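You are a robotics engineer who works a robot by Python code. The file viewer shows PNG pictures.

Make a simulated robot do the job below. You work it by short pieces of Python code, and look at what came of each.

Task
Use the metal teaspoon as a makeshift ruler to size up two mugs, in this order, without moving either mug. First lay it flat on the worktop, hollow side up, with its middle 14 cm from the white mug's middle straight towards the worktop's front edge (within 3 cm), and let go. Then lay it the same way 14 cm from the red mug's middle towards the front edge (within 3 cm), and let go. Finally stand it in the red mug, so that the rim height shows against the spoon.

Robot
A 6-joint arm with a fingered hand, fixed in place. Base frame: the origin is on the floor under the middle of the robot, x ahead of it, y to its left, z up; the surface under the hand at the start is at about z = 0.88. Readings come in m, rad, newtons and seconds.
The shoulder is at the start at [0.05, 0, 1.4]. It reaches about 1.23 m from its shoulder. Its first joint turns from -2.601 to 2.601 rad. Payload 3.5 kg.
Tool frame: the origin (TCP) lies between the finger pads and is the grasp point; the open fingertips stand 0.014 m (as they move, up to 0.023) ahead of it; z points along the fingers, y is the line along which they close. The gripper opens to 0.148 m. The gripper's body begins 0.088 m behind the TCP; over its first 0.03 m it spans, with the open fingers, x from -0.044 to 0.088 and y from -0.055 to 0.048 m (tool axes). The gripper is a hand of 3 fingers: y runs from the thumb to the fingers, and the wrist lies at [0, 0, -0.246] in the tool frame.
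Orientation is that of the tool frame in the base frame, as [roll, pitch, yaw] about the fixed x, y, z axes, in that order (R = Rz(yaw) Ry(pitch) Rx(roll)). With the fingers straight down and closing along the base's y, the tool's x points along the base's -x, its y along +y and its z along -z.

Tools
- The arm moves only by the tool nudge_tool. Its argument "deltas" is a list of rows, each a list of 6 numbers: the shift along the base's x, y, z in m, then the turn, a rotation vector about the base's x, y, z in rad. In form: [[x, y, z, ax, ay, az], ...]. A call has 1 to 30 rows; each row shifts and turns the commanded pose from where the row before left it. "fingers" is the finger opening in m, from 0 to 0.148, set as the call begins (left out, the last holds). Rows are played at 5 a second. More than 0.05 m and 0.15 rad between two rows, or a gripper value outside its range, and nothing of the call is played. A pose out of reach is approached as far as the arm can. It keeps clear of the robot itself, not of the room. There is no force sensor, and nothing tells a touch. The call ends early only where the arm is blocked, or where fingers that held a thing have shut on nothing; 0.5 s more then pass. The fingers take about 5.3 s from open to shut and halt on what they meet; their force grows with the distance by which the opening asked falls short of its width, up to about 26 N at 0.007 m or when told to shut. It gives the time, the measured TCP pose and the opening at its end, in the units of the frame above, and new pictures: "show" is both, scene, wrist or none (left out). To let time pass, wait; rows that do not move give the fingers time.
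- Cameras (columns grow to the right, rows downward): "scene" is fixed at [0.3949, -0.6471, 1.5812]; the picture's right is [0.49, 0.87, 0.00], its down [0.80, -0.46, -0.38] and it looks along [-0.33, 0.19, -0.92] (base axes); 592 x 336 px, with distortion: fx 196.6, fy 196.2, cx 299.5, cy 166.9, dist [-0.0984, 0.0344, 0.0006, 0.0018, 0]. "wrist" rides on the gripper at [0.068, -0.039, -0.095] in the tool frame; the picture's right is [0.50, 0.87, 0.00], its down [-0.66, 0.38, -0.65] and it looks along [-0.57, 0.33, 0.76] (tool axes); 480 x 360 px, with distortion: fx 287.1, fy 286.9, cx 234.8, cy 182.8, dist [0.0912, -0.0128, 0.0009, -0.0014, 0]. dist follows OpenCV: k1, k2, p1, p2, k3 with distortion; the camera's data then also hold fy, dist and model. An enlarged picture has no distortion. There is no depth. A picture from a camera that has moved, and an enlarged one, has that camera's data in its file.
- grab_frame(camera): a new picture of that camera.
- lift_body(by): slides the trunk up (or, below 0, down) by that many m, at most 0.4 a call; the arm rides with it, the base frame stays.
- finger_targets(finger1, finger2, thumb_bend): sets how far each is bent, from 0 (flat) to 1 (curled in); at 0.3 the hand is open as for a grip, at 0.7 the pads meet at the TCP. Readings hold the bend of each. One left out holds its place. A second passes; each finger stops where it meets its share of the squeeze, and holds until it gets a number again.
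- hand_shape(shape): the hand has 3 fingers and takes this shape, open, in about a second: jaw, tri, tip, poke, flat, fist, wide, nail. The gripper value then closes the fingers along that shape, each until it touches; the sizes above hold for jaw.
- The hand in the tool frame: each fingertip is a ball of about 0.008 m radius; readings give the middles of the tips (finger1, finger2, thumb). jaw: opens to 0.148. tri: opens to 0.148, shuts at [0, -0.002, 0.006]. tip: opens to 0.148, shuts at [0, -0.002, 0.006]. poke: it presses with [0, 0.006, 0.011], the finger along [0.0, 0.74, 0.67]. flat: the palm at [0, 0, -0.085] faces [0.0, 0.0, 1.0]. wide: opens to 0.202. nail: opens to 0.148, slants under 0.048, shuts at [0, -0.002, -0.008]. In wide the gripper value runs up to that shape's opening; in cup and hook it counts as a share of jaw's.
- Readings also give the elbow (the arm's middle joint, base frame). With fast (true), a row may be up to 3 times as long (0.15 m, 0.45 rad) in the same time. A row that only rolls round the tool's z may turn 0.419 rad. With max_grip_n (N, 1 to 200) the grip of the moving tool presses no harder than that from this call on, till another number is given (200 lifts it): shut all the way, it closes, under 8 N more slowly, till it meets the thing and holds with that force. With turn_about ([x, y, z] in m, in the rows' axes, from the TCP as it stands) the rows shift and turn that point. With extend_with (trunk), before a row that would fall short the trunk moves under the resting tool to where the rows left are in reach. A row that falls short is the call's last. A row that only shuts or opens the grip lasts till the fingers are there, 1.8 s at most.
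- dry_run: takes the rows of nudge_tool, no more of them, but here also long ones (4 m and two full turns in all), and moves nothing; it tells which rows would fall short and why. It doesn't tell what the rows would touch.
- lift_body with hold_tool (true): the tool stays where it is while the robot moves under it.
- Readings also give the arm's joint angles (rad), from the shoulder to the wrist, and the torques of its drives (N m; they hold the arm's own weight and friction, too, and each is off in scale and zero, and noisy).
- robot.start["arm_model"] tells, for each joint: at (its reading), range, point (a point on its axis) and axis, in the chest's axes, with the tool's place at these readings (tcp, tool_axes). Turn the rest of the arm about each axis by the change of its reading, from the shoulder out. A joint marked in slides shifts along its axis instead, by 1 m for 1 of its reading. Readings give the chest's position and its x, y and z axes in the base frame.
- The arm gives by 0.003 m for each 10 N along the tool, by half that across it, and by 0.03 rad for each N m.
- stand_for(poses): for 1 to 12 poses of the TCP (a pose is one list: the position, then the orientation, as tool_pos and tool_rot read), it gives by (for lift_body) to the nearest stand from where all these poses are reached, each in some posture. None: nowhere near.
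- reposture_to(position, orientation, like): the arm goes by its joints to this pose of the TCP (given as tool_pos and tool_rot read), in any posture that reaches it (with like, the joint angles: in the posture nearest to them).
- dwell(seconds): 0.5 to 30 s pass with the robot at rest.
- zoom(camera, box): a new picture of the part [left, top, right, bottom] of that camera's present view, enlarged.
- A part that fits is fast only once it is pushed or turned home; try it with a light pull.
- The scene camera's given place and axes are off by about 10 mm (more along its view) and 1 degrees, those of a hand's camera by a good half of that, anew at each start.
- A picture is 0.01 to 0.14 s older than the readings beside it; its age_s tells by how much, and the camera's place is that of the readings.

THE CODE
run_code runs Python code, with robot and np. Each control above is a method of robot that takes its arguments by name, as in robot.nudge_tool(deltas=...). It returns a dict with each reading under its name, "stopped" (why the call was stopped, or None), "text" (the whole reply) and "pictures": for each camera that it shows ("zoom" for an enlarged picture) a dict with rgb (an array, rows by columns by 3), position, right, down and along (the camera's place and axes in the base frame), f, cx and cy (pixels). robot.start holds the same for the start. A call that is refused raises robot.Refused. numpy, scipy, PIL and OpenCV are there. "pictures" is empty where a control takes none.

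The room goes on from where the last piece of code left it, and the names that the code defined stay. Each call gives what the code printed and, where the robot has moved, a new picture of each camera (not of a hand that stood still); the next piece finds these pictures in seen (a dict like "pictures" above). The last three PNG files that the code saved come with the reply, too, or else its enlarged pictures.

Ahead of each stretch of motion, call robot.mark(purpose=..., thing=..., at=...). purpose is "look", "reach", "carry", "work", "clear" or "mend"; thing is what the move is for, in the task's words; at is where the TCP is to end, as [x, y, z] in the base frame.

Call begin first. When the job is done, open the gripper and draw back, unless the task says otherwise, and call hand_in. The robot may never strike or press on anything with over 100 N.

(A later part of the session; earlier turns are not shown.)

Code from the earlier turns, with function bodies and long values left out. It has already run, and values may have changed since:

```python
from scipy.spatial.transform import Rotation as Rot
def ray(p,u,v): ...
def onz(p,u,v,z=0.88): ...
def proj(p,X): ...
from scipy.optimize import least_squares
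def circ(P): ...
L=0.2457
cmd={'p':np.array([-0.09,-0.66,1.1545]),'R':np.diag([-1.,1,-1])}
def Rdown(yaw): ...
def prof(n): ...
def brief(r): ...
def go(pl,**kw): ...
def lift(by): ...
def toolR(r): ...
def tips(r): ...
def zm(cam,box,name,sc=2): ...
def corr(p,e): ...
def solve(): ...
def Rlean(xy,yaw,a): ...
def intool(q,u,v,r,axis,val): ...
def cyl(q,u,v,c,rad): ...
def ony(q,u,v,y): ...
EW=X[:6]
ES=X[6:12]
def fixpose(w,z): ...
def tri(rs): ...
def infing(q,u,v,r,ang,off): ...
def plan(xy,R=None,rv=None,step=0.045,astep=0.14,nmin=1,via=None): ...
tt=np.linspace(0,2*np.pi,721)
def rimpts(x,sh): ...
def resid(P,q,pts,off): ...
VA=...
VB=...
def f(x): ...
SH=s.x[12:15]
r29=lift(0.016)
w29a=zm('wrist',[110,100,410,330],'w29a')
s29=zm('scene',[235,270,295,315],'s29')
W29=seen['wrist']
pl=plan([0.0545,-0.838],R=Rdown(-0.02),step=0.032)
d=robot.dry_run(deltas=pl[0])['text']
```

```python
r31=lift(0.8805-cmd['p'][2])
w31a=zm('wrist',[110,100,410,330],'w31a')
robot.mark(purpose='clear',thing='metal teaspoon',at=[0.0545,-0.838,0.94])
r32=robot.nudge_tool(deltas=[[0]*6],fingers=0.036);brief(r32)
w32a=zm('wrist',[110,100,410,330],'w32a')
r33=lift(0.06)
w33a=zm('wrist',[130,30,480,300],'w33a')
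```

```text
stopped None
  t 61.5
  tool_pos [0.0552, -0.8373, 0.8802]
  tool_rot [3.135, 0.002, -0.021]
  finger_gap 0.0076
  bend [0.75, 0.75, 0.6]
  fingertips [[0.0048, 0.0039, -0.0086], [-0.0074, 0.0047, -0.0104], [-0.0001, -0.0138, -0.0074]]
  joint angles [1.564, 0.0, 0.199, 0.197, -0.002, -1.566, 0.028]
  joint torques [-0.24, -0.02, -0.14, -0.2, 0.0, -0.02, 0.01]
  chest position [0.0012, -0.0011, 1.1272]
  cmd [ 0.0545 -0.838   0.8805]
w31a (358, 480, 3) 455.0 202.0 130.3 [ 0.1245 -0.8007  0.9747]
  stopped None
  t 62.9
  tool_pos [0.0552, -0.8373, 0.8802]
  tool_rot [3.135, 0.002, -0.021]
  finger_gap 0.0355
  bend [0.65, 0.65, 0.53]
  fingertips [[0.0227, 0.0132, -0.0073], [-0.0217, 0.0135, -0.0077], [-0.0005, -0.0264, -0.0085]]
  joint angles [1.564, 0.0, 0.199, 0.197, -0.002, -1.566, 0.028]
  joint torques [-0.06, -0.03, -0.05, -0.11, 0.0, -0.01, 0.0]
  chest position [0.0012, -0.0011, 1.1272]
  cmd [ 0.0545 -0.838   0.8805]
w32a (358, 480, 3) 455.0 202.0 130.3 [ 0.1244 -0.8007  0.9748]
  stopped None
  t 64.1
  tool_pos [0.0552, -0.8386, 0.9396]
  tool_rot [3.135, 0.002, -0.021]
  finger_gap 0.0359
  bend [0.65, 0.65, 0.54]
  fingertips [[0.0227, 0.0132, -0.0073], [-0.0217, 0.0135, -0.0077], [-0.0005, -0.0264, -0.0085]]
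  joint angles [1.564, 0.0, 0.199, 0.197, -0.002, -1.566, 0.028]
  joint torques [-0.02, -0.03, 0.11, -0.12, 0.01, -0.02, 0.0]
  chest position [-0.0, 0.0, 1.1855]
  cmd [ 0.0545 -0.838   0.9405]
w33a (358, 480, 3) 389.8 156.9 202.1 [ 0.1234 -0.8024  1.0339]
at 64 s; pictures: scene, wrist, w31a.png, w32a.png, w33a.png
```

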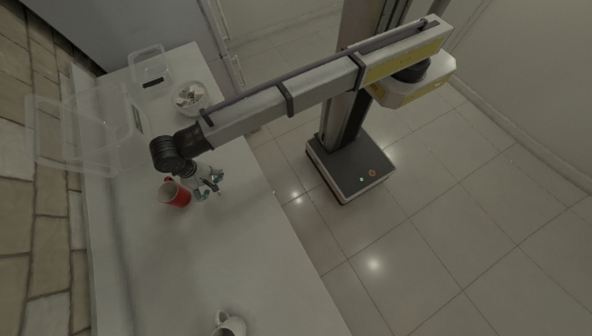

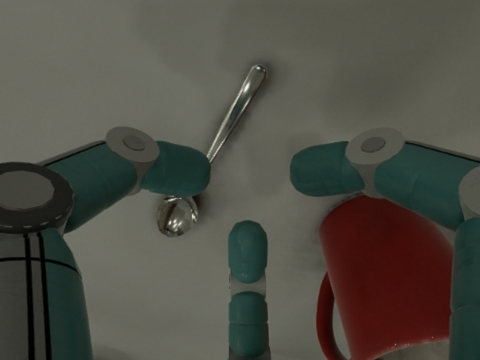

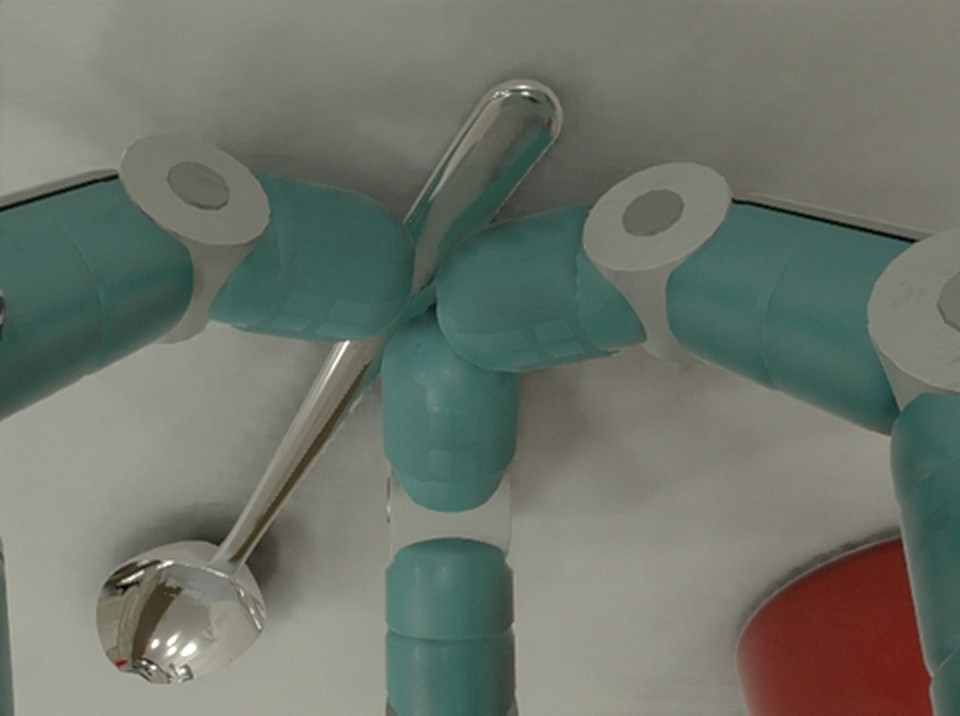

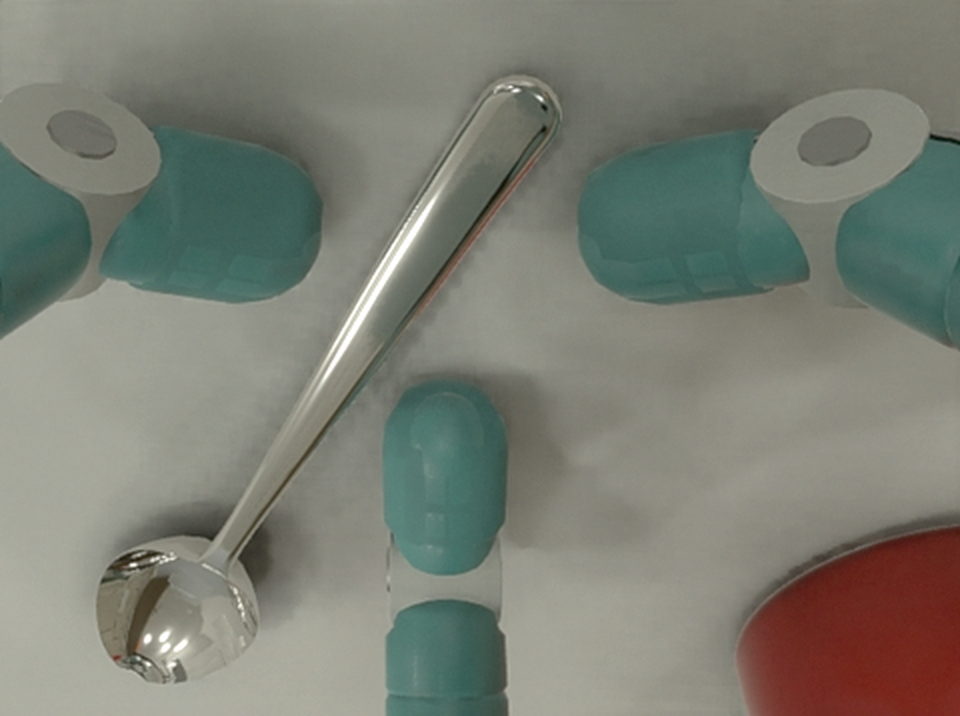

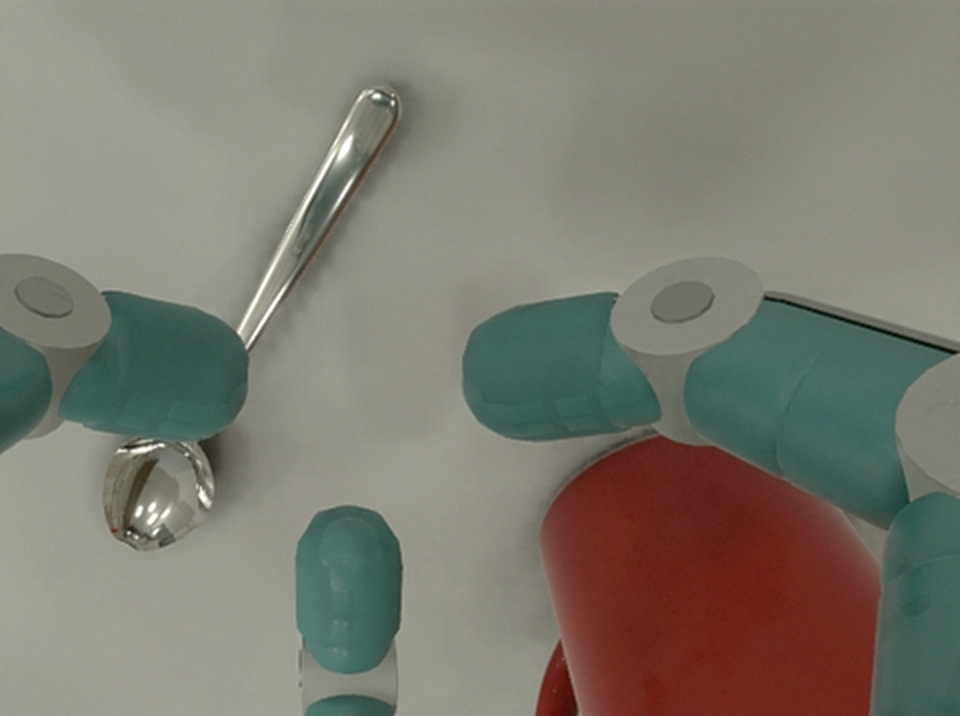

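```python
s33=zm('scene',[190,158,250,200],'s33')
q=corr(w32a,EW)
Tp=onz(q,135/2,675/2,0.888);N=onz(q,217/2,560/2,0.889);E_=onz(q,538/2,78/2,0.882)
print(Tp,N,E_,'mid',(Tp+E_)/2,'offset',(Tp+E_)[:2]/2-[0.0174,-0.971])
print([np.linalg.norm(onz(q,u/2,v/2,0.882)[:2]-[0.0174,-0.971]).round(4) for u,v in [(745,630),(780,592),(840,557),(900,536),(955,526)]])
def fitroll(V,x0):
    def f(x):
        P=rimpts(x[:6],SH);out=[];k=6
        for i,(q,pts) in enumerate(V):
            off=np.zeros(2)
            if i: off=x[k:k+2]*1000;k+=2;out+=list(off*0.0001)
            out+=resid(P,q,pts,off)
        return np.array(out+[(x[5]-x0[5])*0.02])
    n=2*len(V)-2
    s=least_squares(f,list(x0)+[0]*n,x_scale=[.001]*3+[.05]*3+[.001]*n,max_nfev=80);return s.x[:3],np.degrees(s.x[3:6]),np.sqrt(np.mean(s.fun**2))
print('first',fitroll(VA,[.333,-.879,.889,0.2,0,-0.18]))
print('after slip',fitroll(VB,[.456,-.81,.889,-0.3,0,-0.06]))
print('in hand',fitroll([(corr(w29a,EW),[(140,618),(118,595),(110,565),(122,530),(160,510),(195,504),(255,542),(268,575),(255,600),(222,621),(180,629)]),(corr(s29,ES),[(603,211),(578,228),(566,280),(570,345),(595,400),(630,428),(692,405),(706,350),(698,300),(670,248),(635,220)])],[.457,-.813,.904,0,-0.12,-0.03]))
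print('now',fitroll([(corr(w32a,EW),[(125,668),(103,640),(97,600),(108,563),(140,542),(185,535),(240,562),(257,600),(255,635),(228,665),(195,679),(165,684)]),(corr(w33a,EW),[(122,541),(107,520),(103,485),(115,452),(207,455),(215,485),(205,515),(180,540),(148,551)])],[-.033,-.831,.889,-0.3,0,-0.02]))
```

```text
s33 (335, 592, 3) 1510.8 923.5 71.0 [ 0.3949 -0.6471  1.5812]
[-0.0576 -0.8338  0.888 ] [-0.0101 -0.8326  0.889 ] [ 0.0857 -0.832   0.882 ] mid [ 0.014  -0.8329  0.885 ] offset [-0.0034  0.1381]
[np.float64(0.0368), np.float64(0.0381), np.float64(0.0396), np.float64(0.0404), np.float64(0.0404)]
first (array([ 0.3319, -0.8789,  0.8869]), array([ 11.9009,   1.366 , -12.2535]), np.float64(0.0003739172181200229))
after slip (array([ 0.4567, -0.8092,  0.889 ]), array([-16.9413,   0.3101,  -3.474 ]), np.float64(0.00025960165250936293))
in hand (array([ 0.4559, -0.8145,  0.9022]), array([-11.5537,  -4.0837,  -0.9723]), np.float64(0.00026774847604532425))
now (array([-0.0314, -0.8322,  0.8885]), array([-19.4827,   1.1439,  -1.0116]), np.float64(0.00019634090980165516))
at 64 s; pictures: s33.png
```

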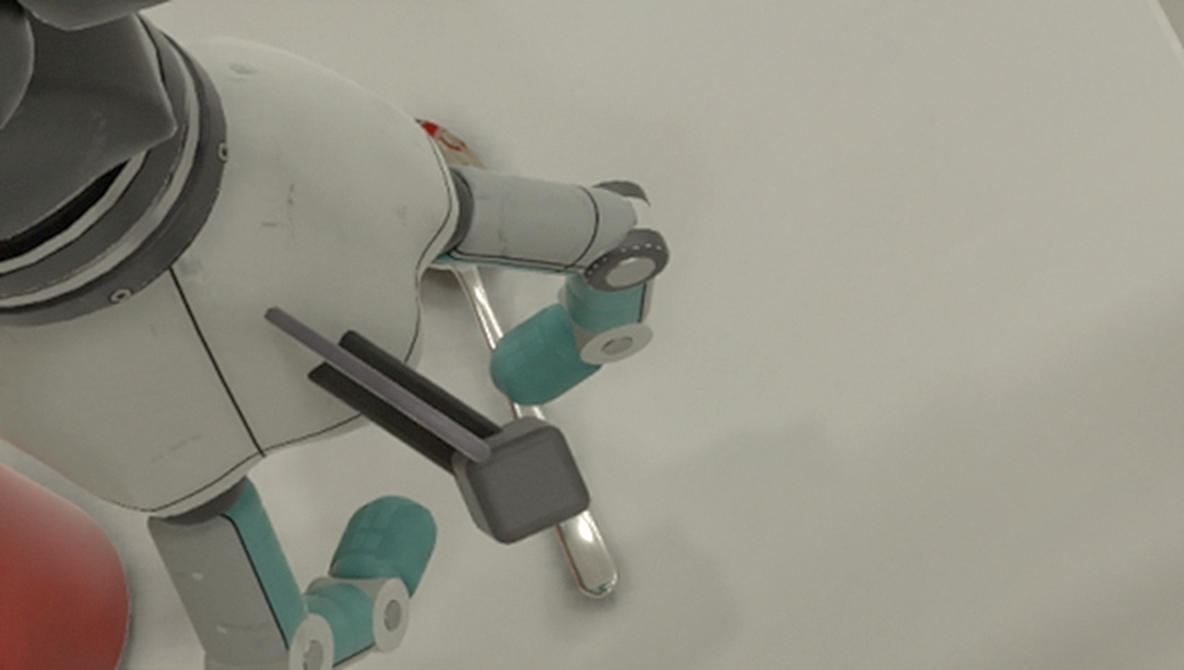

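```python
robot.mark(purpose='mend',thing='metal teaspoon',at=[-0.009,-0.8335,0.8855])
pl=plan([-0.009,-0.8335],nmin=4)
r34=go(pl)
w34a=zm('wrist',[130,30,400,260],'w34a')
print(tips(r34))
r35=lift(0.8855-cmd['p'][2])
w35a=zm('wrist',[130,70,400,300],'w35a')
```

```text
stopped None
  t 65.3
  tool_pos [-0.0083, -0.8345, 0.9397]
  tool_rot [3.135, 0.0, -0.021]
  finger_gap 0.0359
  bend [0.65, 0.65, 0.54]
  fingertips [[0.0227, 0.0135, -0.008], [-0.0217, 0.0135, -0.0077], [-0.0005, -0.0264, -0.0085]]
  joint angles [1.641, 0.0, 0.197, 0.195, 0.0, -1.564, -0.049]
  joint torques [-0.12, -0.02, -0.09, -0.14, -0.07, -0.03, -0.03]
  chest position [-0.0001, 0.0001, 1.1855]
  cmd [-0.009  -0.8335  0.9405]
w34a (358, 480, 3) 455.1 194.2 236.9 [ 0.0605 -0.7963  1.0333]
[[ 0.0141 -0.8484  0.9478]
 [-0.0303 -0.8475  0.9475]
 [-0.0082 -0.808   0.948 ]]
  stopped None
  t 66.5
  tool_pos [-0.0089, -0.8345, 0.8858]
  tool_rot [3.134, 0.002, -0.02]
  finger_gap 0.0359
  bend [0.65, 0.65, 0.54]
  fingertips [[0.0227, 0.0135, -0.008], [-0.0217, 0.0135, -0.0077], [-0.0005, -0.0264, -0.0085]]
  joint angles [1.641, 0.0, 0.197, 0.197, -0.002, -1.564, -0.049]
  joint torques [0.02, -0.03, 0.14, 0.13, 0.03, 0.0, 0.0]
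  chest position [-0.001, 0.0006, 1.1319]
  cmd [-0.009  -0.8335  0.8855]
w35a (358, 480, 3) 453.5 194.4 176.0 [ 0.0603 -0.7963  0.9802]
at 67 s; pictures: scene, wrist, w34a.png, w35a.png
```

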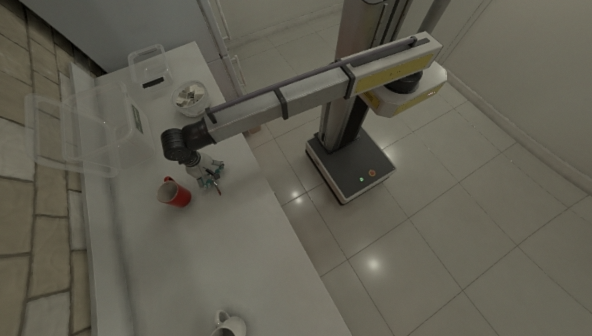

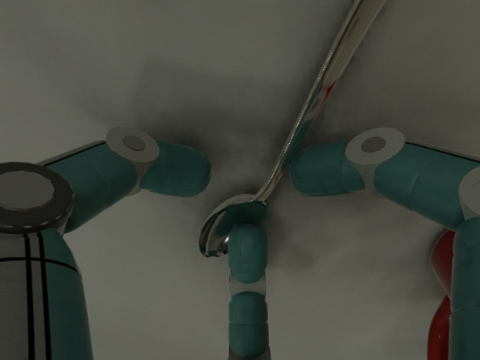

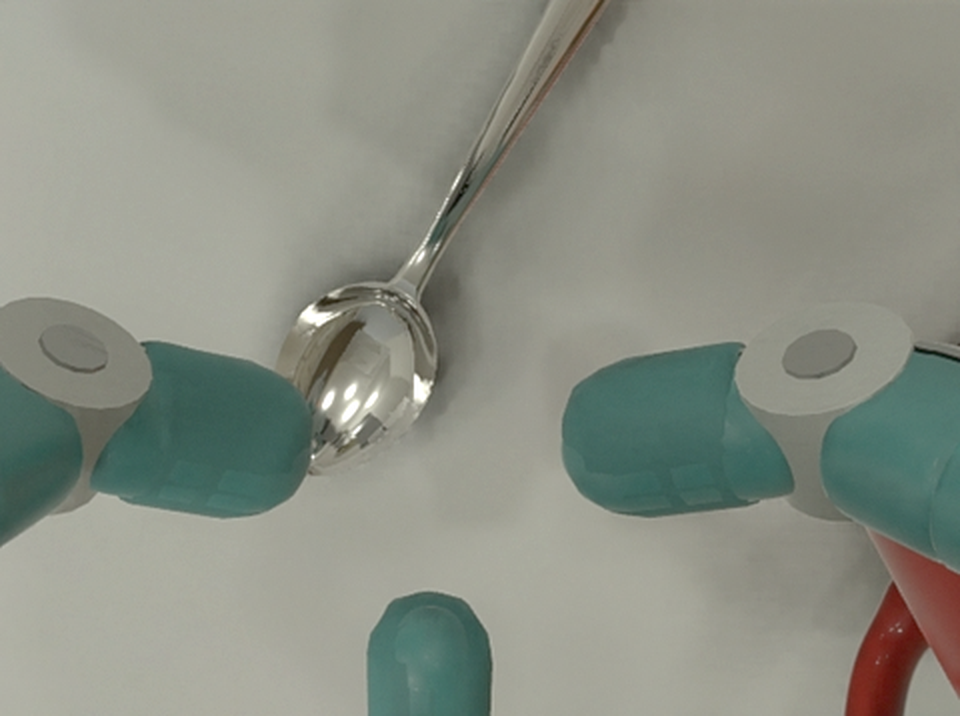

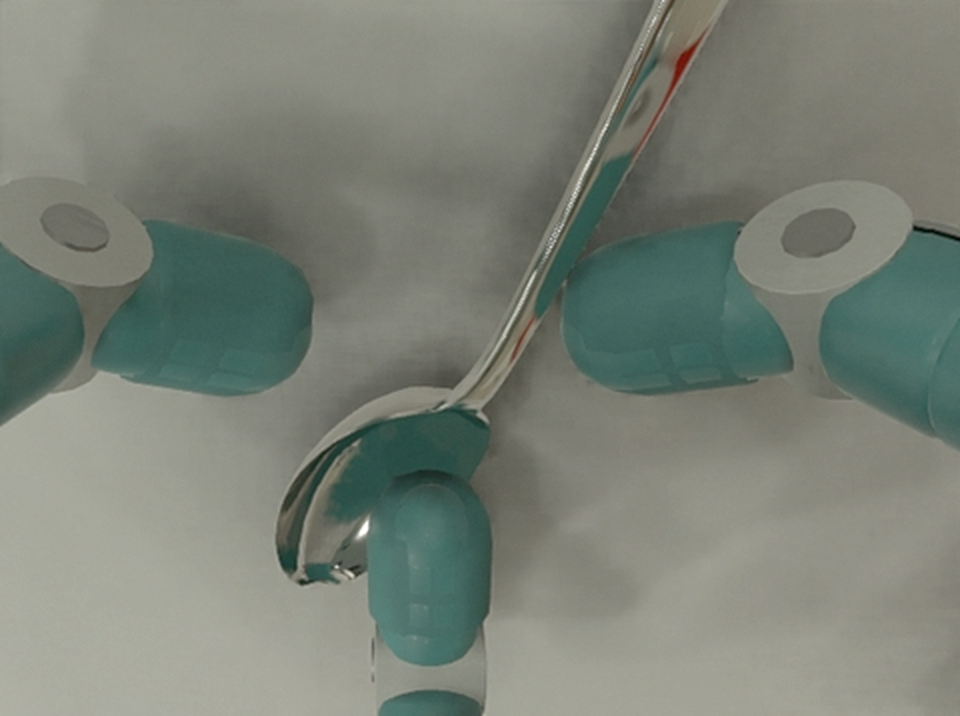

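```python
robot.mark(purpose='clear',thing='metal teaspoon',at=[-0.009,-0.8335,0.9405])
r36=lift(0.055)
w36a=zm('wrist',[130,0,420,260],'w36a')
s36=zm('scene',[190,158,250,200],'s36')
```

```text
stopped None
  t 67.8
  tool_pos [-0.0076, -0.8337, 0.9404]
  tool_rot [3.137, 0.0, -0.019]
  finger_gap 0.0359
  bend [0.65, 0.65, 0.54]
  fingertips [[0.0227, 0.0135, -0.008], [-0.0217, 0.0135, -0.0077], [-0.0005, -0.0264, -0.0085]]
  joint angles [1.641, 0.0, 0.197, 0.195, -0.002, -1.564, -0.049]
  joint torques [-0.09, -0.03, 0.14, 0.13, 0.02, -0.02, 0.0]
  chest position [0.0001, -0.0007, 1.1871]
  cmd [-0.009  -0.8335  0.9405]
w36a (358, 480, 3) 405.4 186.2 250.1 [ 0.0603 -0.7963  1.0341]
s36 (335, 592, 3) 1510.8 923.5 71.0 [ 0.3949 -0.6471  1.5812]
at 68 s; pictures: scene, wrist, w36a.png, s36.png
```

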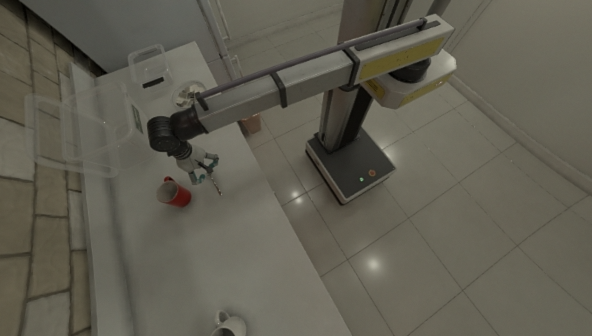

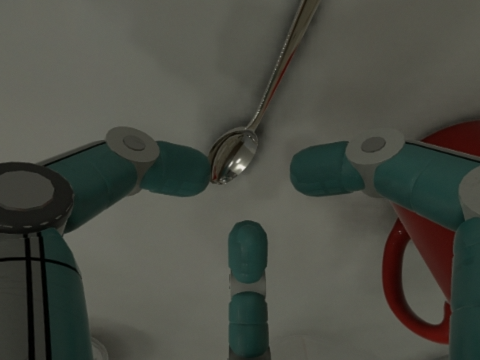

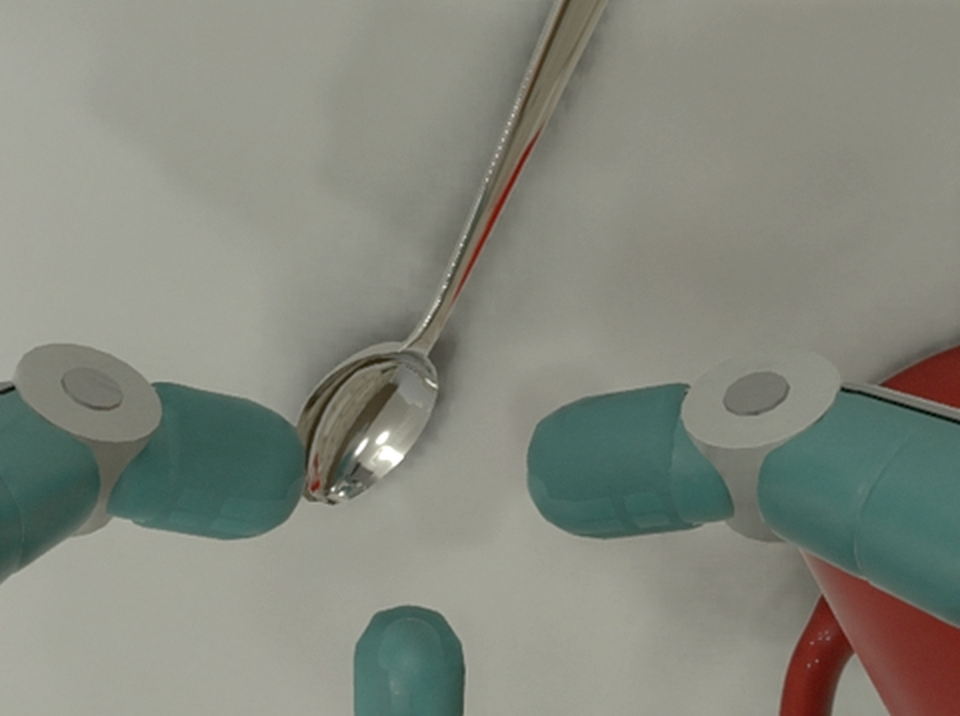

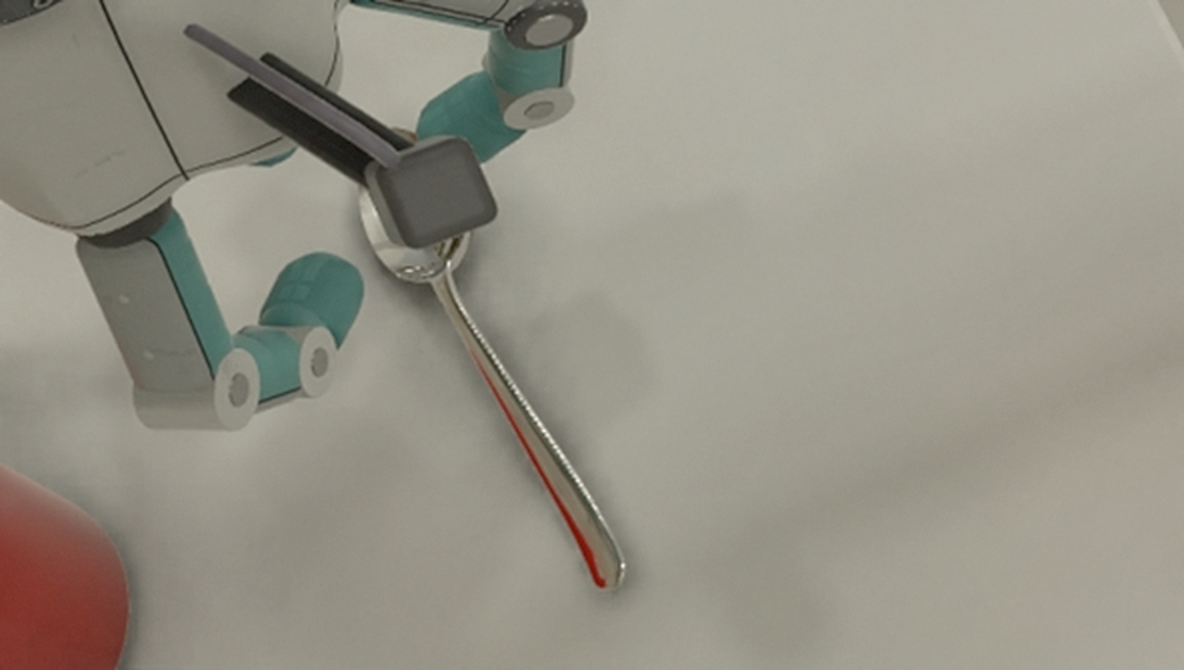

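```python
q=corr(w36a,EW)
Tp=onz(q,322/2,502/2,0.887);N=onz(q,416/2,347/2,0.889);H=onz(q,580/2,2/2,0.884)
Es=onz(corr(s36,ES),612/2,590/2,0.882)-onz(corr(s33,ES),602/2,597/2,0.882)+E_
print(Tp,N,H,Es,'offset',(Tp+Es)[:2]/2-[0.0174,-0.971],'yaw',np.arctan2(*(Es-N)[1::-1]))
Q=corr(W29,EW)
print('thumb',[infing(Q,u,v,r29,-np.pi/2,o) for (u,v),o in [((61,190),0.010),((169,159),0.009)]])
print('f1',[infing(Q,u,v,r29,np.pi/6,o) for (u,v),o in [((428,195),0.010),((315,168),0.009)]])
R=toolR(r29);p=np.array(r29['tool_pos'])
print('spoon in tool',R.T@(np.array([0.4335,-0.8135,0.9005])-p),R.T@(np.array([0.4801,-0.8138,0.9065])-p),intool(Q,278,132,r29,1,-0.004))
MC=np.array([0.0174,-0.971]);RZ=0.973
def handpts(op=0.0):
    P=[];Rr=[]
    for ang,ch in ((-np.pi/2,[(0.0145,-0.009),(0.036,-0.018),(0.056,-0.042),(0.037,-0.095)]),(np.pi/6,[(0.009,-0.009),(0.029,-0.019),(0.049,-0.041),(0.037,-0.095)]),(5*np.pi/6,[(0.009,-0.009),(0.030,-0.019),(0.050,-0.041),(0.037,-0.095)])):
        ch=np.array(ch)+np.array([[op,0],[op,0],[op*.75,0],[0,0]]);rad=[0.009,0.0105,0.013,0.012]
        for i in range(3):
            for t in np.linspace(0,1,8):
                c=ch[i]*(1-t)+ch[i+1]*t;P.append([c[0]*np.cos(ang),c[0]*np.sin(ang),c[1]]);Rr.append(rad[i]*(1-t)+rad[i+1]*t)
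    return np.array(P),np.array(Rr)
def mugdist(P):
    r=np.linalg.norm(P[:,:2]-MC,axis=1)
    return np.hypot(r-0.038,np.maximum(P[:,2]-(RZ-0.002),0))-0.002
def spoonpts(sh=0.0):
    h=[[x,-0.0045,np.interp(x,[-.065,-.052,0,.03],[-.003,-.006,-.005,-.006])] for x in np.linspace(-.065,.03,20)]
    b=Rot.from_euler('y',0.12).apply(np.stack([0.0235*np.cos(tt[::20]),0.014*np.sin(tt[::20]),0*tt[::20]],1))+[-.088,-.003,0.0005]
    return np.vstack([h,b,[[-.088,-.003,.008],[-.1,-.003,.008]]])-[sh,0,0]
for sh in (0,0.01):
  for th in (40,50,60,70,80,90):
    R=Rot.from_euler('x',-np.radians(th)).as_matrix()@Rdown(-np.pi/2)
    Hs=[(handpts(o)[0]@R.T,handpts(o)[1]) for o in (0,0.008)];Sp=spoonpts(sh)@R.T
    best=None
    for dx in np.arange(-.02,.0201,.004):
      for dy in np.arange(-.05,.0301,.004):
        for z in np.arange(0.98,1.06,0.002):
            t=np.array([MC[0]+dx,MC[1]+dy,z]);s_=Sp+t
            if best and z>=best[2]:break
            if min((mugdist(P+t)-r).min() for P,r in Hs)>0.005 and mugdist(s_).min()>0.005 and np.linalg.norm(s_[-1,:2]-MC)<0.036: best=(dx,dy,z,s_[:,2].min());break
    print(sh,th,np.round(best,3) if best else None)
```

```text
[-0.055  -0.8399  0.887 ] [-0.0086 -0.8377  0.889 ] [ 0.0535 -0.8309  0.884 ] [ 0.0852 -0.8292  0.882 ] offset [-0.0023  0.1364] yaw 0.08999448059283227
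thumb [array([ 0.0533, -0.0443]), array([ 0.0337, -0.0182])]
f1 [array([ 0.0489, -0.0442]), array([ 0.0289, -0.0201])]
spoon in tool [-0.1113 -0.0013  0.0016] [-0.0647 -0.0031 -0.0043] [ 0.028  -0.004  -0.0049]
0 40 [-0.012 -0.038  1.048  0.974]
0 50 [ 0.012 -0.05   0.994  0.907]
0 60 [ 0.012 -0.05   1.004  0.906]
0 70 [-0.016 -0.018  1.016  0.91 ]
0 80 [-0.016 -0.002  1.02   0.91 ]
0 90 [-0.008  0.022  1.018  0.907]
0.01 40 [-0.016 -0.046  1.056  0.975]
0.01 50 [ 0.008 -0.05   0.996  0.901]
0.01 60 [ 0.012 -0.05   1.004  0.897]
0.01 70 [ 0.012 -0.042  1.014  0.899]
0.01 80 [-0.016 -0.002  1.02   0.9  ]
0.01 90 [-0.008  0.022  1.018  0.897]
at 68 s; pictures: none, as the robot has not moved
```

```python
robot.mark(purpose='reach',thing='metal teaspoon',at=[0.061,-0.8355,0.879])
pl=plan([0.061,-0.8355],R=Rdown(0.06),nmin=6)
r37=go(pl)
r38=lift(0.8785-cmd['p'][2])
w38a=zm('wrist',[110,100,410,330],'w38a')
```

```text
stopped None
  t 69.4
  tool_pos [0.0613, -0.8358, 0.9421]
  tool_rot [-3.141, 0.003, 0.056]
  finger_gap 0.0359
  bend [0.65, 0.65, 0.54]
  fingertips [[0.0227, 0.0135, -0.008], [-0.0217, 0.0135, -0.0077], [-0.0005, -0.0264, -0.0085]]
  joint angles [1.557, 0.0, 0.199, 0.197, -0.002, -1.569, -0.042]
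  joint torques [-0.02, -0.04, -0.08, 0.11, 0.1, -0.02, 0.03]
  chest position [-0.0, -0.0006, 1.1871]
  cmd [ 0.061  -0.8355  0.9405]
  stopped None
  t 70.7
  tool_pos [0.0622, -0.8347, 0.8789]
  tool_rot [3.141, 0.0, 0.065]
  finger_gap 0.037
  bend [0.65, 0.66, 0.54]
  fingertips [[0.022, 0.0125, -0.0095], [-0.0223, 0.0125, -0.0089], [-0.0009, -0.0249, -0.0085]]
  joint angles [1.557, 0.0, 0.199, 0.197, 0.0, -1.573, -0.051]
  joint torques [0.5, -0.02, 0.83, 1.17, -0.1, 0.23, 0.0]
  chest position [0.0002, 0.0004, 1.124]
  cmd [ 0.061  -0.8355  0.8785]
w38a (358, 480, 3) 455.0 202.0 130.3 [ 0.1267 -0.7919  0.9732]
at 71 s; pictures: scene, wrist, w38a.png
```

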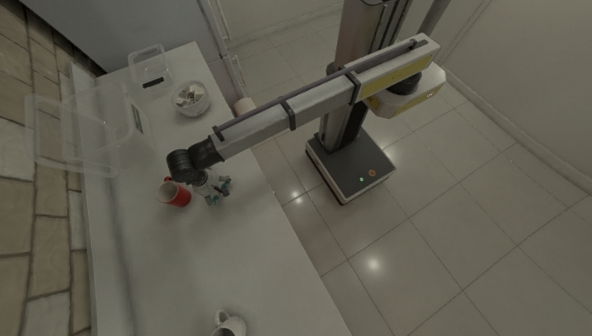

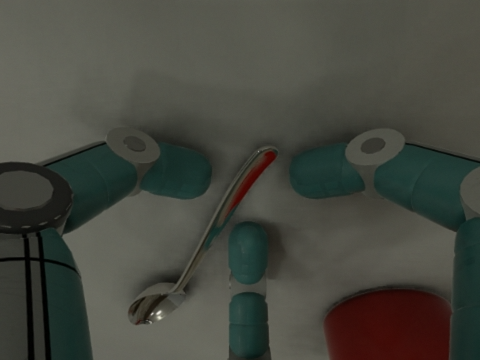

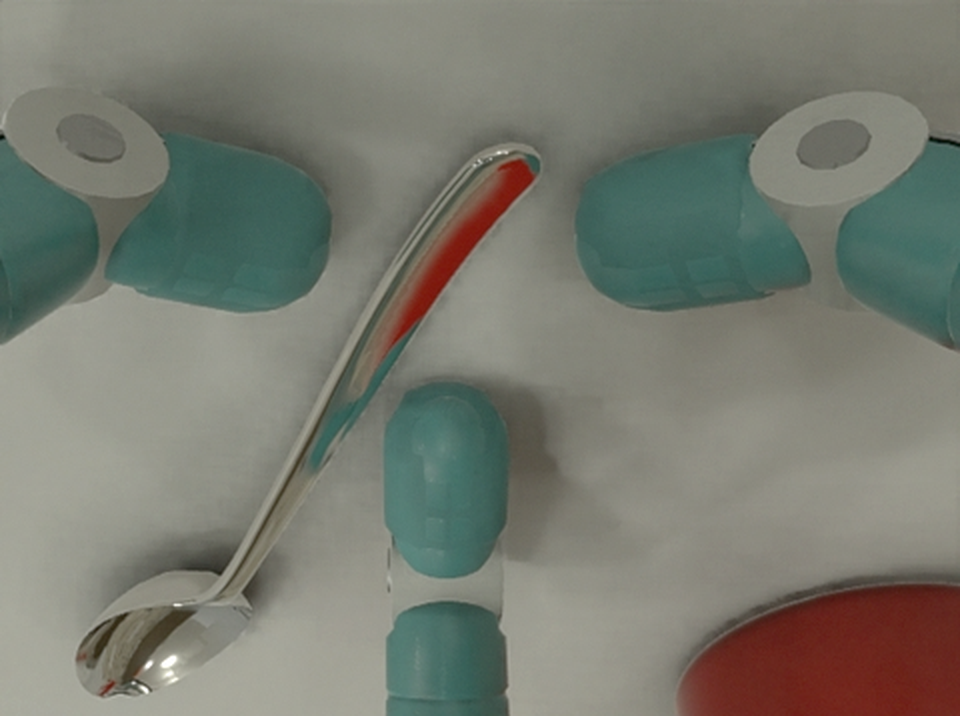

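```python
r39=robot.nudge_tool(deltas=[[0]*6],fingers=0.0,max_grip_n=5);brief(r39)
w39a=zm('wrist',[110,100,410,330],'w39a')
w39b=zm('wrist',[195,135,305,220],'w39b')
```

```text
stopped None
  t 73.4
  tool_pos [0.0623, -0.8359, 0.8786]
  tool_rot [3.138, 0.0, 0.065]
  finger_gap 0.0089
  bend [0.74, 0.75, 0.59]
  fingertips [[0.0078, 0.0043, -0.0084], [-0.006, 0.0038, -0.0096], [0.0003, -0.0162, -0.009]]
  joint angles [1.557, 0.0, 0.199, 0.197, 0.0, -1.569, -0.051]
  joint torques [0.75, -0.04, -1.39, -1.4, -0.34, -0.49, 0.02]
  chest position [0.0002, 0.0006, 1.1238]
  cmd [ 0.061  -0.8355  0.8785]
w39a (358, 480, 3) 455.0 202.0 130.3 [ 0.1279 -0.7932  0.9737]
w39b (358, 480, 3) 1212.2 176.2 201.6 [ 0.1279 -0.7932  0.9737]
at 73 s; pictures: scene, wrist, w39a.png, w39b.png
```

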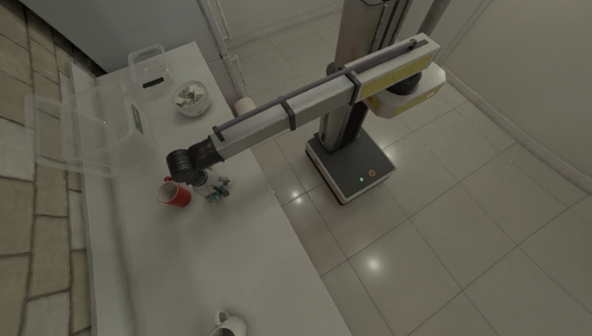

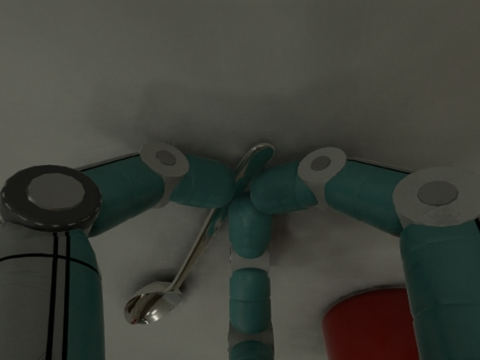

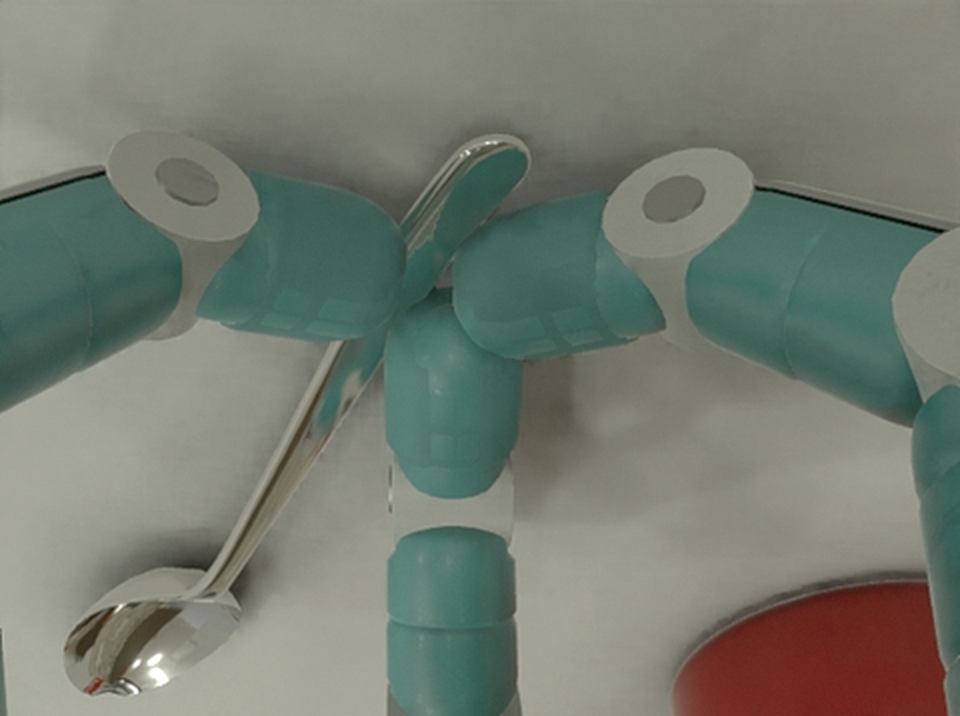

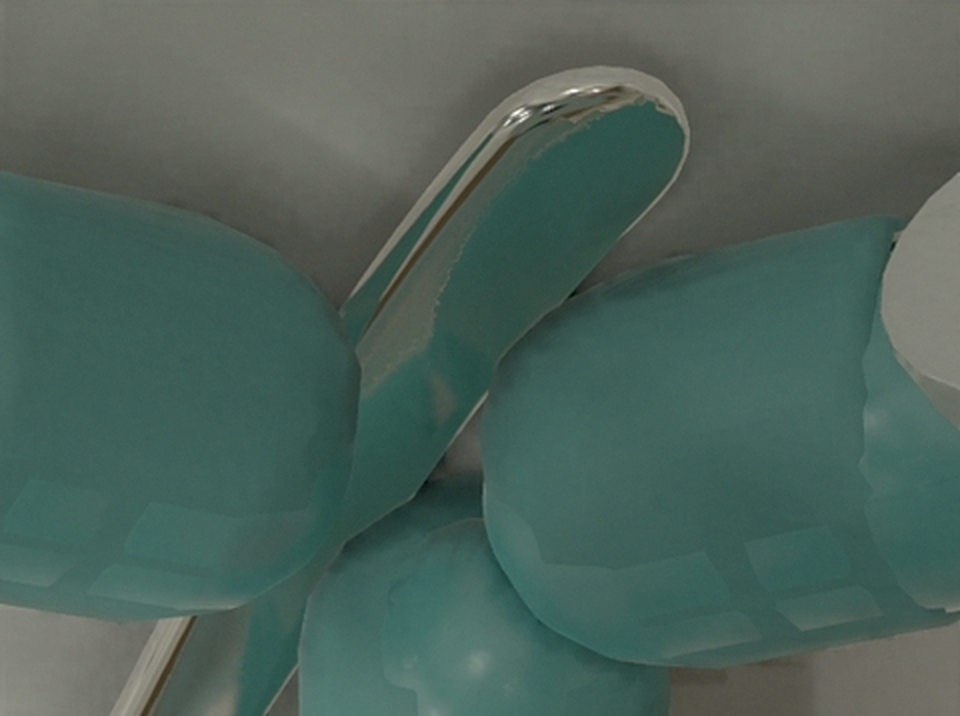

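```python
robot.mark(purpose='carry',thing='metal teaspoon',at=[0.025,-1.02,1.0])
r40=lift(0.009)
w40a=zm('wrist',[110,100,410,330],'w40a')
def sep(r): f=np.array(r['fingertips']);return (f[0,1]+f[1,1])/2-f[2,1]
print(sep(r40))
if r40['stopped'] is None and sep(r40)>0.0175:
    r41=lift(0.014)
    w41a=zm('wrist',[110,100,410,330],'w41a')
    w41b=zm('wrist',[195,135,305,220],'w41b');print(sep(r41))
```

```text
stopped None
  t 74.2
  tool_pos [0.0617, -0.836, 0.8882]
  tool_rot [-3.141, 0.003, 0.064]
  finger_gap 0.0072
  bend [0.74, 0.75, 0.59]
  fingertips [[0.0069, 0.0037, -0.0078], [-0.0052, 0.0043, -0.0089], [-0.0002, -0.015, -0.0089]]
  joint angles [1.557, 0.0, 0.199, 0.197, -0.002, -1.571, -0.051]
  joint torques [-0.41, -0.02, 0.16, -0.12, -0.03, -0.03, 0.04]
  chest position [0.0004, 0.0006, 1.1332]
  cmd [ 0.061  -0.8355  0.8875]
w40a (358, 480, 3) 455.0 202.0 130.3 [ 0.1275 -0.7936  0.9833]
0.019
  stopped None
  t 75.1
  tool_pos [0.0619, -0.8366, 0.9015]
  tool_rot [-3.141, 0.001, 0.064]
  finger_gap 0.0067
  bend [0.74, 0.75, 0.59]
  fingertips [[0.0069, 0.0037, -0.0078], [-0.0052, 0.004, -0.0082], [-0.0002, -0.015, -0.0089]]
  joint angles [1.557, 0.0, 0.199, 0.197, 0.0, -1.571, -0.051]
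  joint torques [0.12, -0.03, 0.16, 0.14, 0.0, -0.03, 0.0]
  chest position [0.0007, 0.0007, 1.1464]
  cmd [ 0.061  -0.8355  0.9015]
w41a (358, 480, 3) 455.0 202.0 130.3 [ 0.1273 -0.7942  0.9968]
w41b (358, 480, 3) 1212.2 176.2 201.6 [ 0.1273 -0.7942  0.9968]
0.01885
at 75 s; pictures: scene, wrist, w40a.png, w41a.png, w41b.png
```

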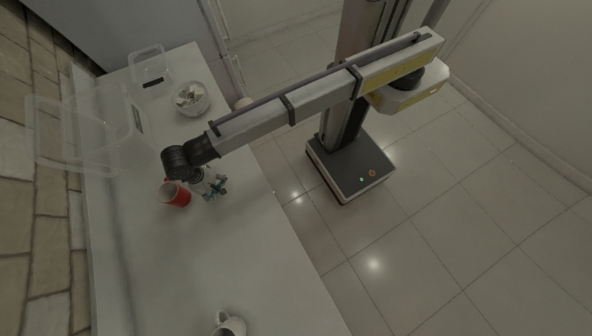

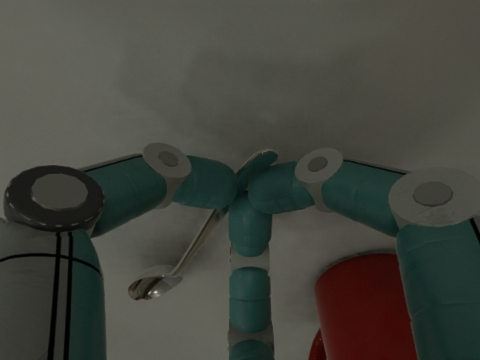

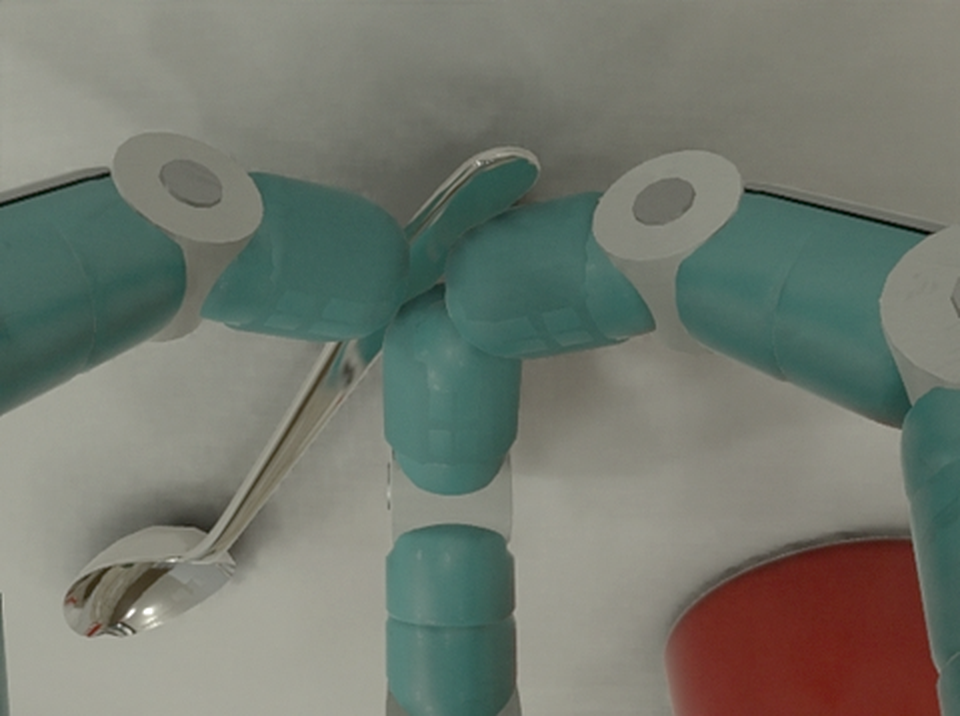

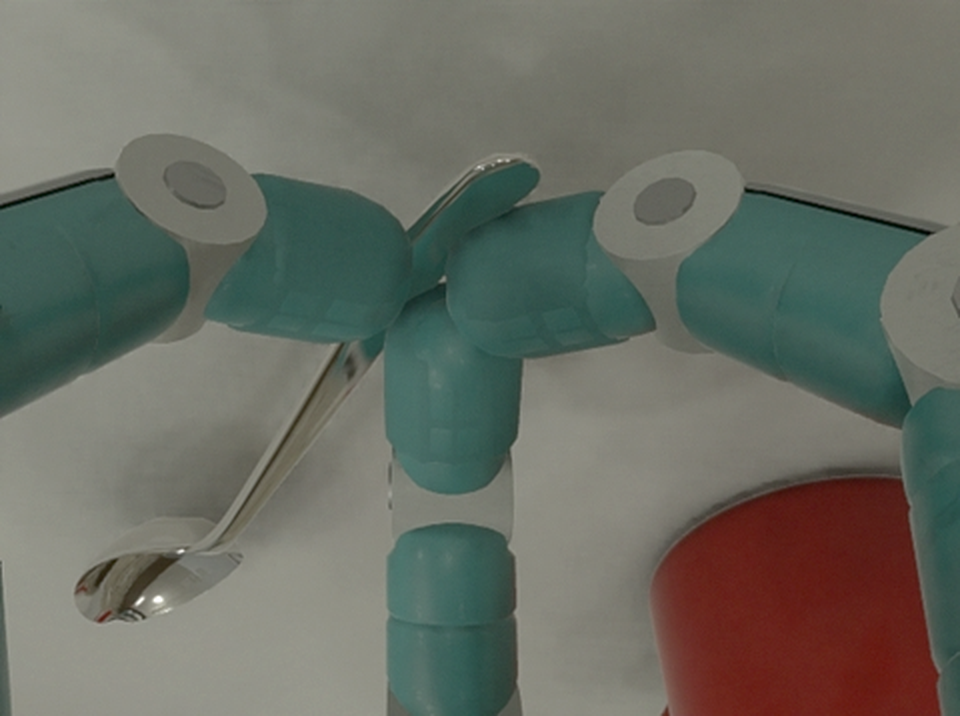

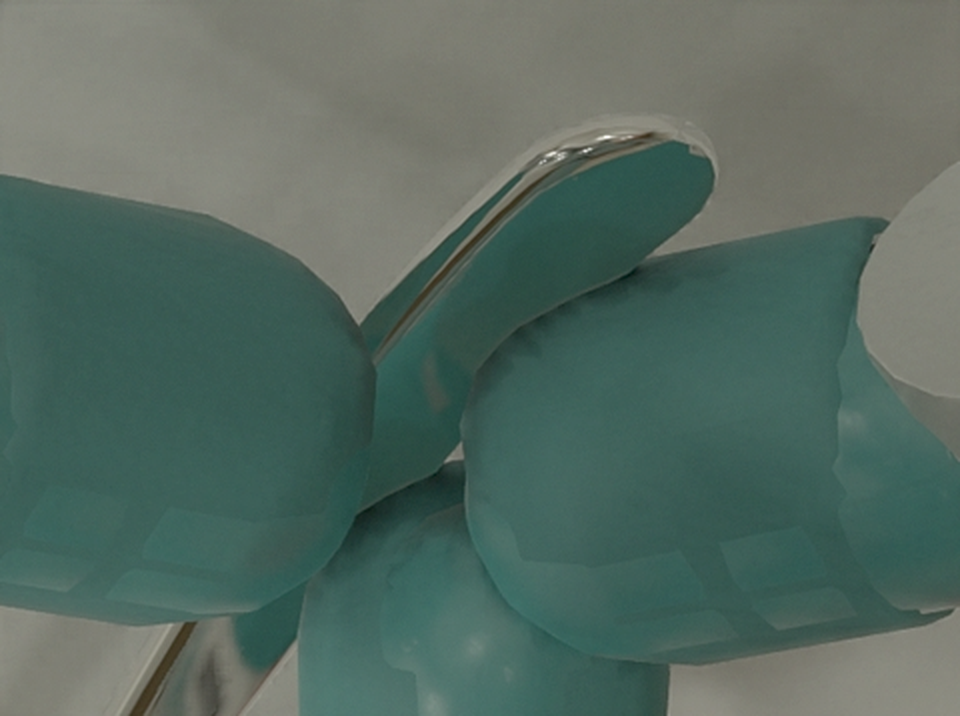

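```python
q=corr(w41a,EW)
end=intool(q,533/2,160/2,r41,1,-0.004);print('end',end)
tip=intool(q,112/2,622/2,r41,0,-0.1175);neck=intool(q,208/2,545/2,r41,0,-0.071);print(tip,neck)
ctr=(tip+neck)/2
fr=fitroll([(q,[(100,622),(80,612),(75,590),(100,555),(140,525),(175,516),(210,519),(243,556),(215,585),(180,605),(140,619)])],[*(np.array(r41['tool_pos'])+toolR(r41)@ctr),0.3,-0.1,0.06]);print(fr,toolR(r41).T@(fr[0]-r41['tool_pos']))
def spoonpts():
    h=[neck+(np.array([0,-0.005,-0.005])-neck)*t for t in np.linspace(0,1,16)]+[[x,-.005,-.006] for x in (.008,.016,.023)]
    ex=(neck-tip)/np.linalg.norm(neck-tip);ey=np.cross([0,0,1],ex);ey/=np.linalg.norm(ey);ez=np.cross(ex,ey)
    ey,ez=Rot.from_rotvec(ex*0.3).apply([ey,ez])
    b=[ctr+0.0235*np.cos(a)*ex+0.014*np.sin(a)*ey for a in tt[::20]]
    return np.vstack([h,b,[ctr+0.008*ez,ctr-0.012*ex+0.006*ez]])
SP=spoonpts();HP=[handpts(o) for o in (0,0.008)]
def Rins(th,rl): return Rot.from_euler('x',-np.radians(th)).as_matrix()@Rdown(-np.pi/2)@Rot.from_euler('x',np.radians(rl)).as_matrix()
for rl in (-20,0,20):
  for th in (50,55,60,65):
    R=Rins(th,rl);Hs=[(P@R.T,r) for P,r in HP];Sp=SP@R.T;best=None
    for dx in np.arange(-.024,.0241,.004):
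      for dy in np.arange(-.066,-.02,.002):
        for z in np.arange(0.98,1.03,0.002):
            t=np.array([MC[0]+dx,MC[1]+dy,z]);s_=Sp+t
            if best and z>=best[2]:break
            if mugdist(s_).min()>0.007 and min((mugdist(P+t)-r).min() for P,r in Hs)>0.005 and np.linalg.norm(s_[-1,:2]-MC)<0.036: best=(dx,dy,z,s_[:,2].min());break
    print(rl,th,np.round(best,3) if best else None)
```

```text
end [ 0.0246 -0.004  -0.0094]
[-0.1175 -0.0072  0.0036] [-0.071  -0.0038 -0.0033]
(array([-0.0281, -0.8356,  0.9015]), array([16.6429, -2.4392,  3.1982]), np.float64(0.00028009975742450714)) [-0.0897 -0.0067  0.0001]
-20 50 [-0.004 -0.048  0.994  0.9  ]
-20 55 [ 0.    -0.048  0.998  0.898]
-20 60 [ 0.004 -0.046  1.002  0.897]
-20 65 [ 0.    -0.046  1.008  0.899]
0 50 [ 0.004 -0.052  0.998  0.906]
0 55 [ 0.008 -0.05   1.002  0.904]
0 60 [ 0.008 -0.048  1.006  0.902]
0 65 [ 0.008 -0.048  1.01   0.902]
20 50 [-0.02  -0.054  1.004  0.913]
20 55 [-0.02  -0.052  1.006  0.909]
20 60 [-0.02  -0.048  1.008  0.905]
20 65 [-0.02  -0.044  1.012  0.905]
at 75 s; pictures: none, as the robot has not moved
```

```python
Rf=Rins(58,-20);tf=np.array([MC[0]+0.002,MC[1]-0.045,1.097])
wz=tf[2]-L*Rf[2,2];by=wz-(cmd['p'][2]+L);print('lift',by)
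def plan2(p0,R0,n=24):
    rv=Rot.from_matrix(Rf@R0.T).as_rotvec();rows=[];pp=p0;sp=0;cl=[]
    sm=lambda t:(lambda u:u*u*(3-2*u))(np.clip(t,0,1))
    for t in np.arange(1,n+1)/n:
        s=sm(t/0.88);k=sm(t)**1.8
        Rs=Rot.from_rotvec(rv*s).as_matrix()@R0
        p=np.array([*(p0[:2]+k*(tf[:2]-p0[:2])),wz+L*Rs[2,2]])
        rows.append([*(p-pp),*(rv*(s-sp))]);pp=p;sp=s
        S_=SP@Rs.T+p
        cl.append([mugdist(S_).min(),(mugdist(HP[0][0]@Rs.T+p)-HP[0][1]).min(),S_[:,2].min()])
    a=np.array(rows);print(np.linalg.norm(a[:,:3],axis=1).max(),np.linalg.norm(a[:,3:],axis=1).max(),'clear',np.min(cl,0),cl[-1])
    return (a.tolist(),pp,Rf),np.min(cl,0)
pl,cl=plan2(cmd['p']+[0,0,by],cmd['R'])
d=robot.dry_run(deltas=pl[0])['text'];print(d)
if d.startswith('every') and cl[0]>0.015 and cl[1]>0.02:
    robot.mark(purpose='carry',thing='metal teaspoon',at=[tf[0],tf[1],1.0])
    r42=lift(by);print(sep(r42))
    if r42['stopped'] is None and sep(r42)>0.017:
        r43=go(pl)
        w43a=zm('wrist',[40,90,400,360],'w43a')
        s43=zm('scene',[115,155,215,220],'s43')
```

```text
lift 0.07214907229754752
0.017699353941717226 0.14379566152569118 clear [0.0205 0.0681 0.9564] [np.float64(0.030482893912479055), np.float64(0.10073541471933886), np.float64(0.9943396108165065)]
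every row is in reach
fingertips at the last pose, as now bent (base frame): [[0.02, -1.012, 1.035], [0.02, -1.006, 1.025], [0.038, -1.013, 1.026]]
  stopped None
  t 76.5
  tool_pos [0.0616, -0.8359, 0.974]
  tool_rot [-3.141, 0.001, 0.064]
  finger_gap 0.0067
  bend [0.74, 0.75, 0.59]
  fingertips [[0.0069, 0.0037, -0.0078], [-0.0052, 0.004, -0.0082], [-0.0002, -0.015, -0.0089]]
  joint angles [1.557, 0.0, 0.199, 0.197, 0.0, -1.571, -0.051]
  joint torques [-0.28, -0.03, 0.26, -0.11, -0.1, -0.03, 0.02]
  chest position [0.0, -0.0011, 1.2197]
  cmd [ 0.061  -0.8355  0.9736]
0.01885
  stopped None
  t 81.8
  tool_pos [0.0207, -1.0166, 1.0963]
  tool_rot [2.79, -1.013, -1.57]
  finger_gap 0.0067
  bend [0.74, 0.75, 0.59]
  fingertips [[0.0069, 0.0037, -0.0078], [-0.0052, 0.004, -0.0082], [-0.0002, -0.015, -0.0089]]
  joint angles [1.504, 0.0, 0.192, 0.19, -0.672, -0.688, 2.159]
  joint torques [0.05, -0.03, 0.47, 0.39, -0.48, 0.75, 0.07]
  chest position [-0.0001, -0.001, 1.2192]
  cmd [ 0.0194 -1.016   1.097 ]
w43a (358, 480, 3) 390.2 257.7 124.9 [ 0.0901 -0.9882  1.1939]
s43 (335, 592, 3) 938.8 976.7 61.8 [ 0.3949 -0.6471  1.5812]
at 82 s; pictures: scene, wrist, w43a.png, s43.png
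```

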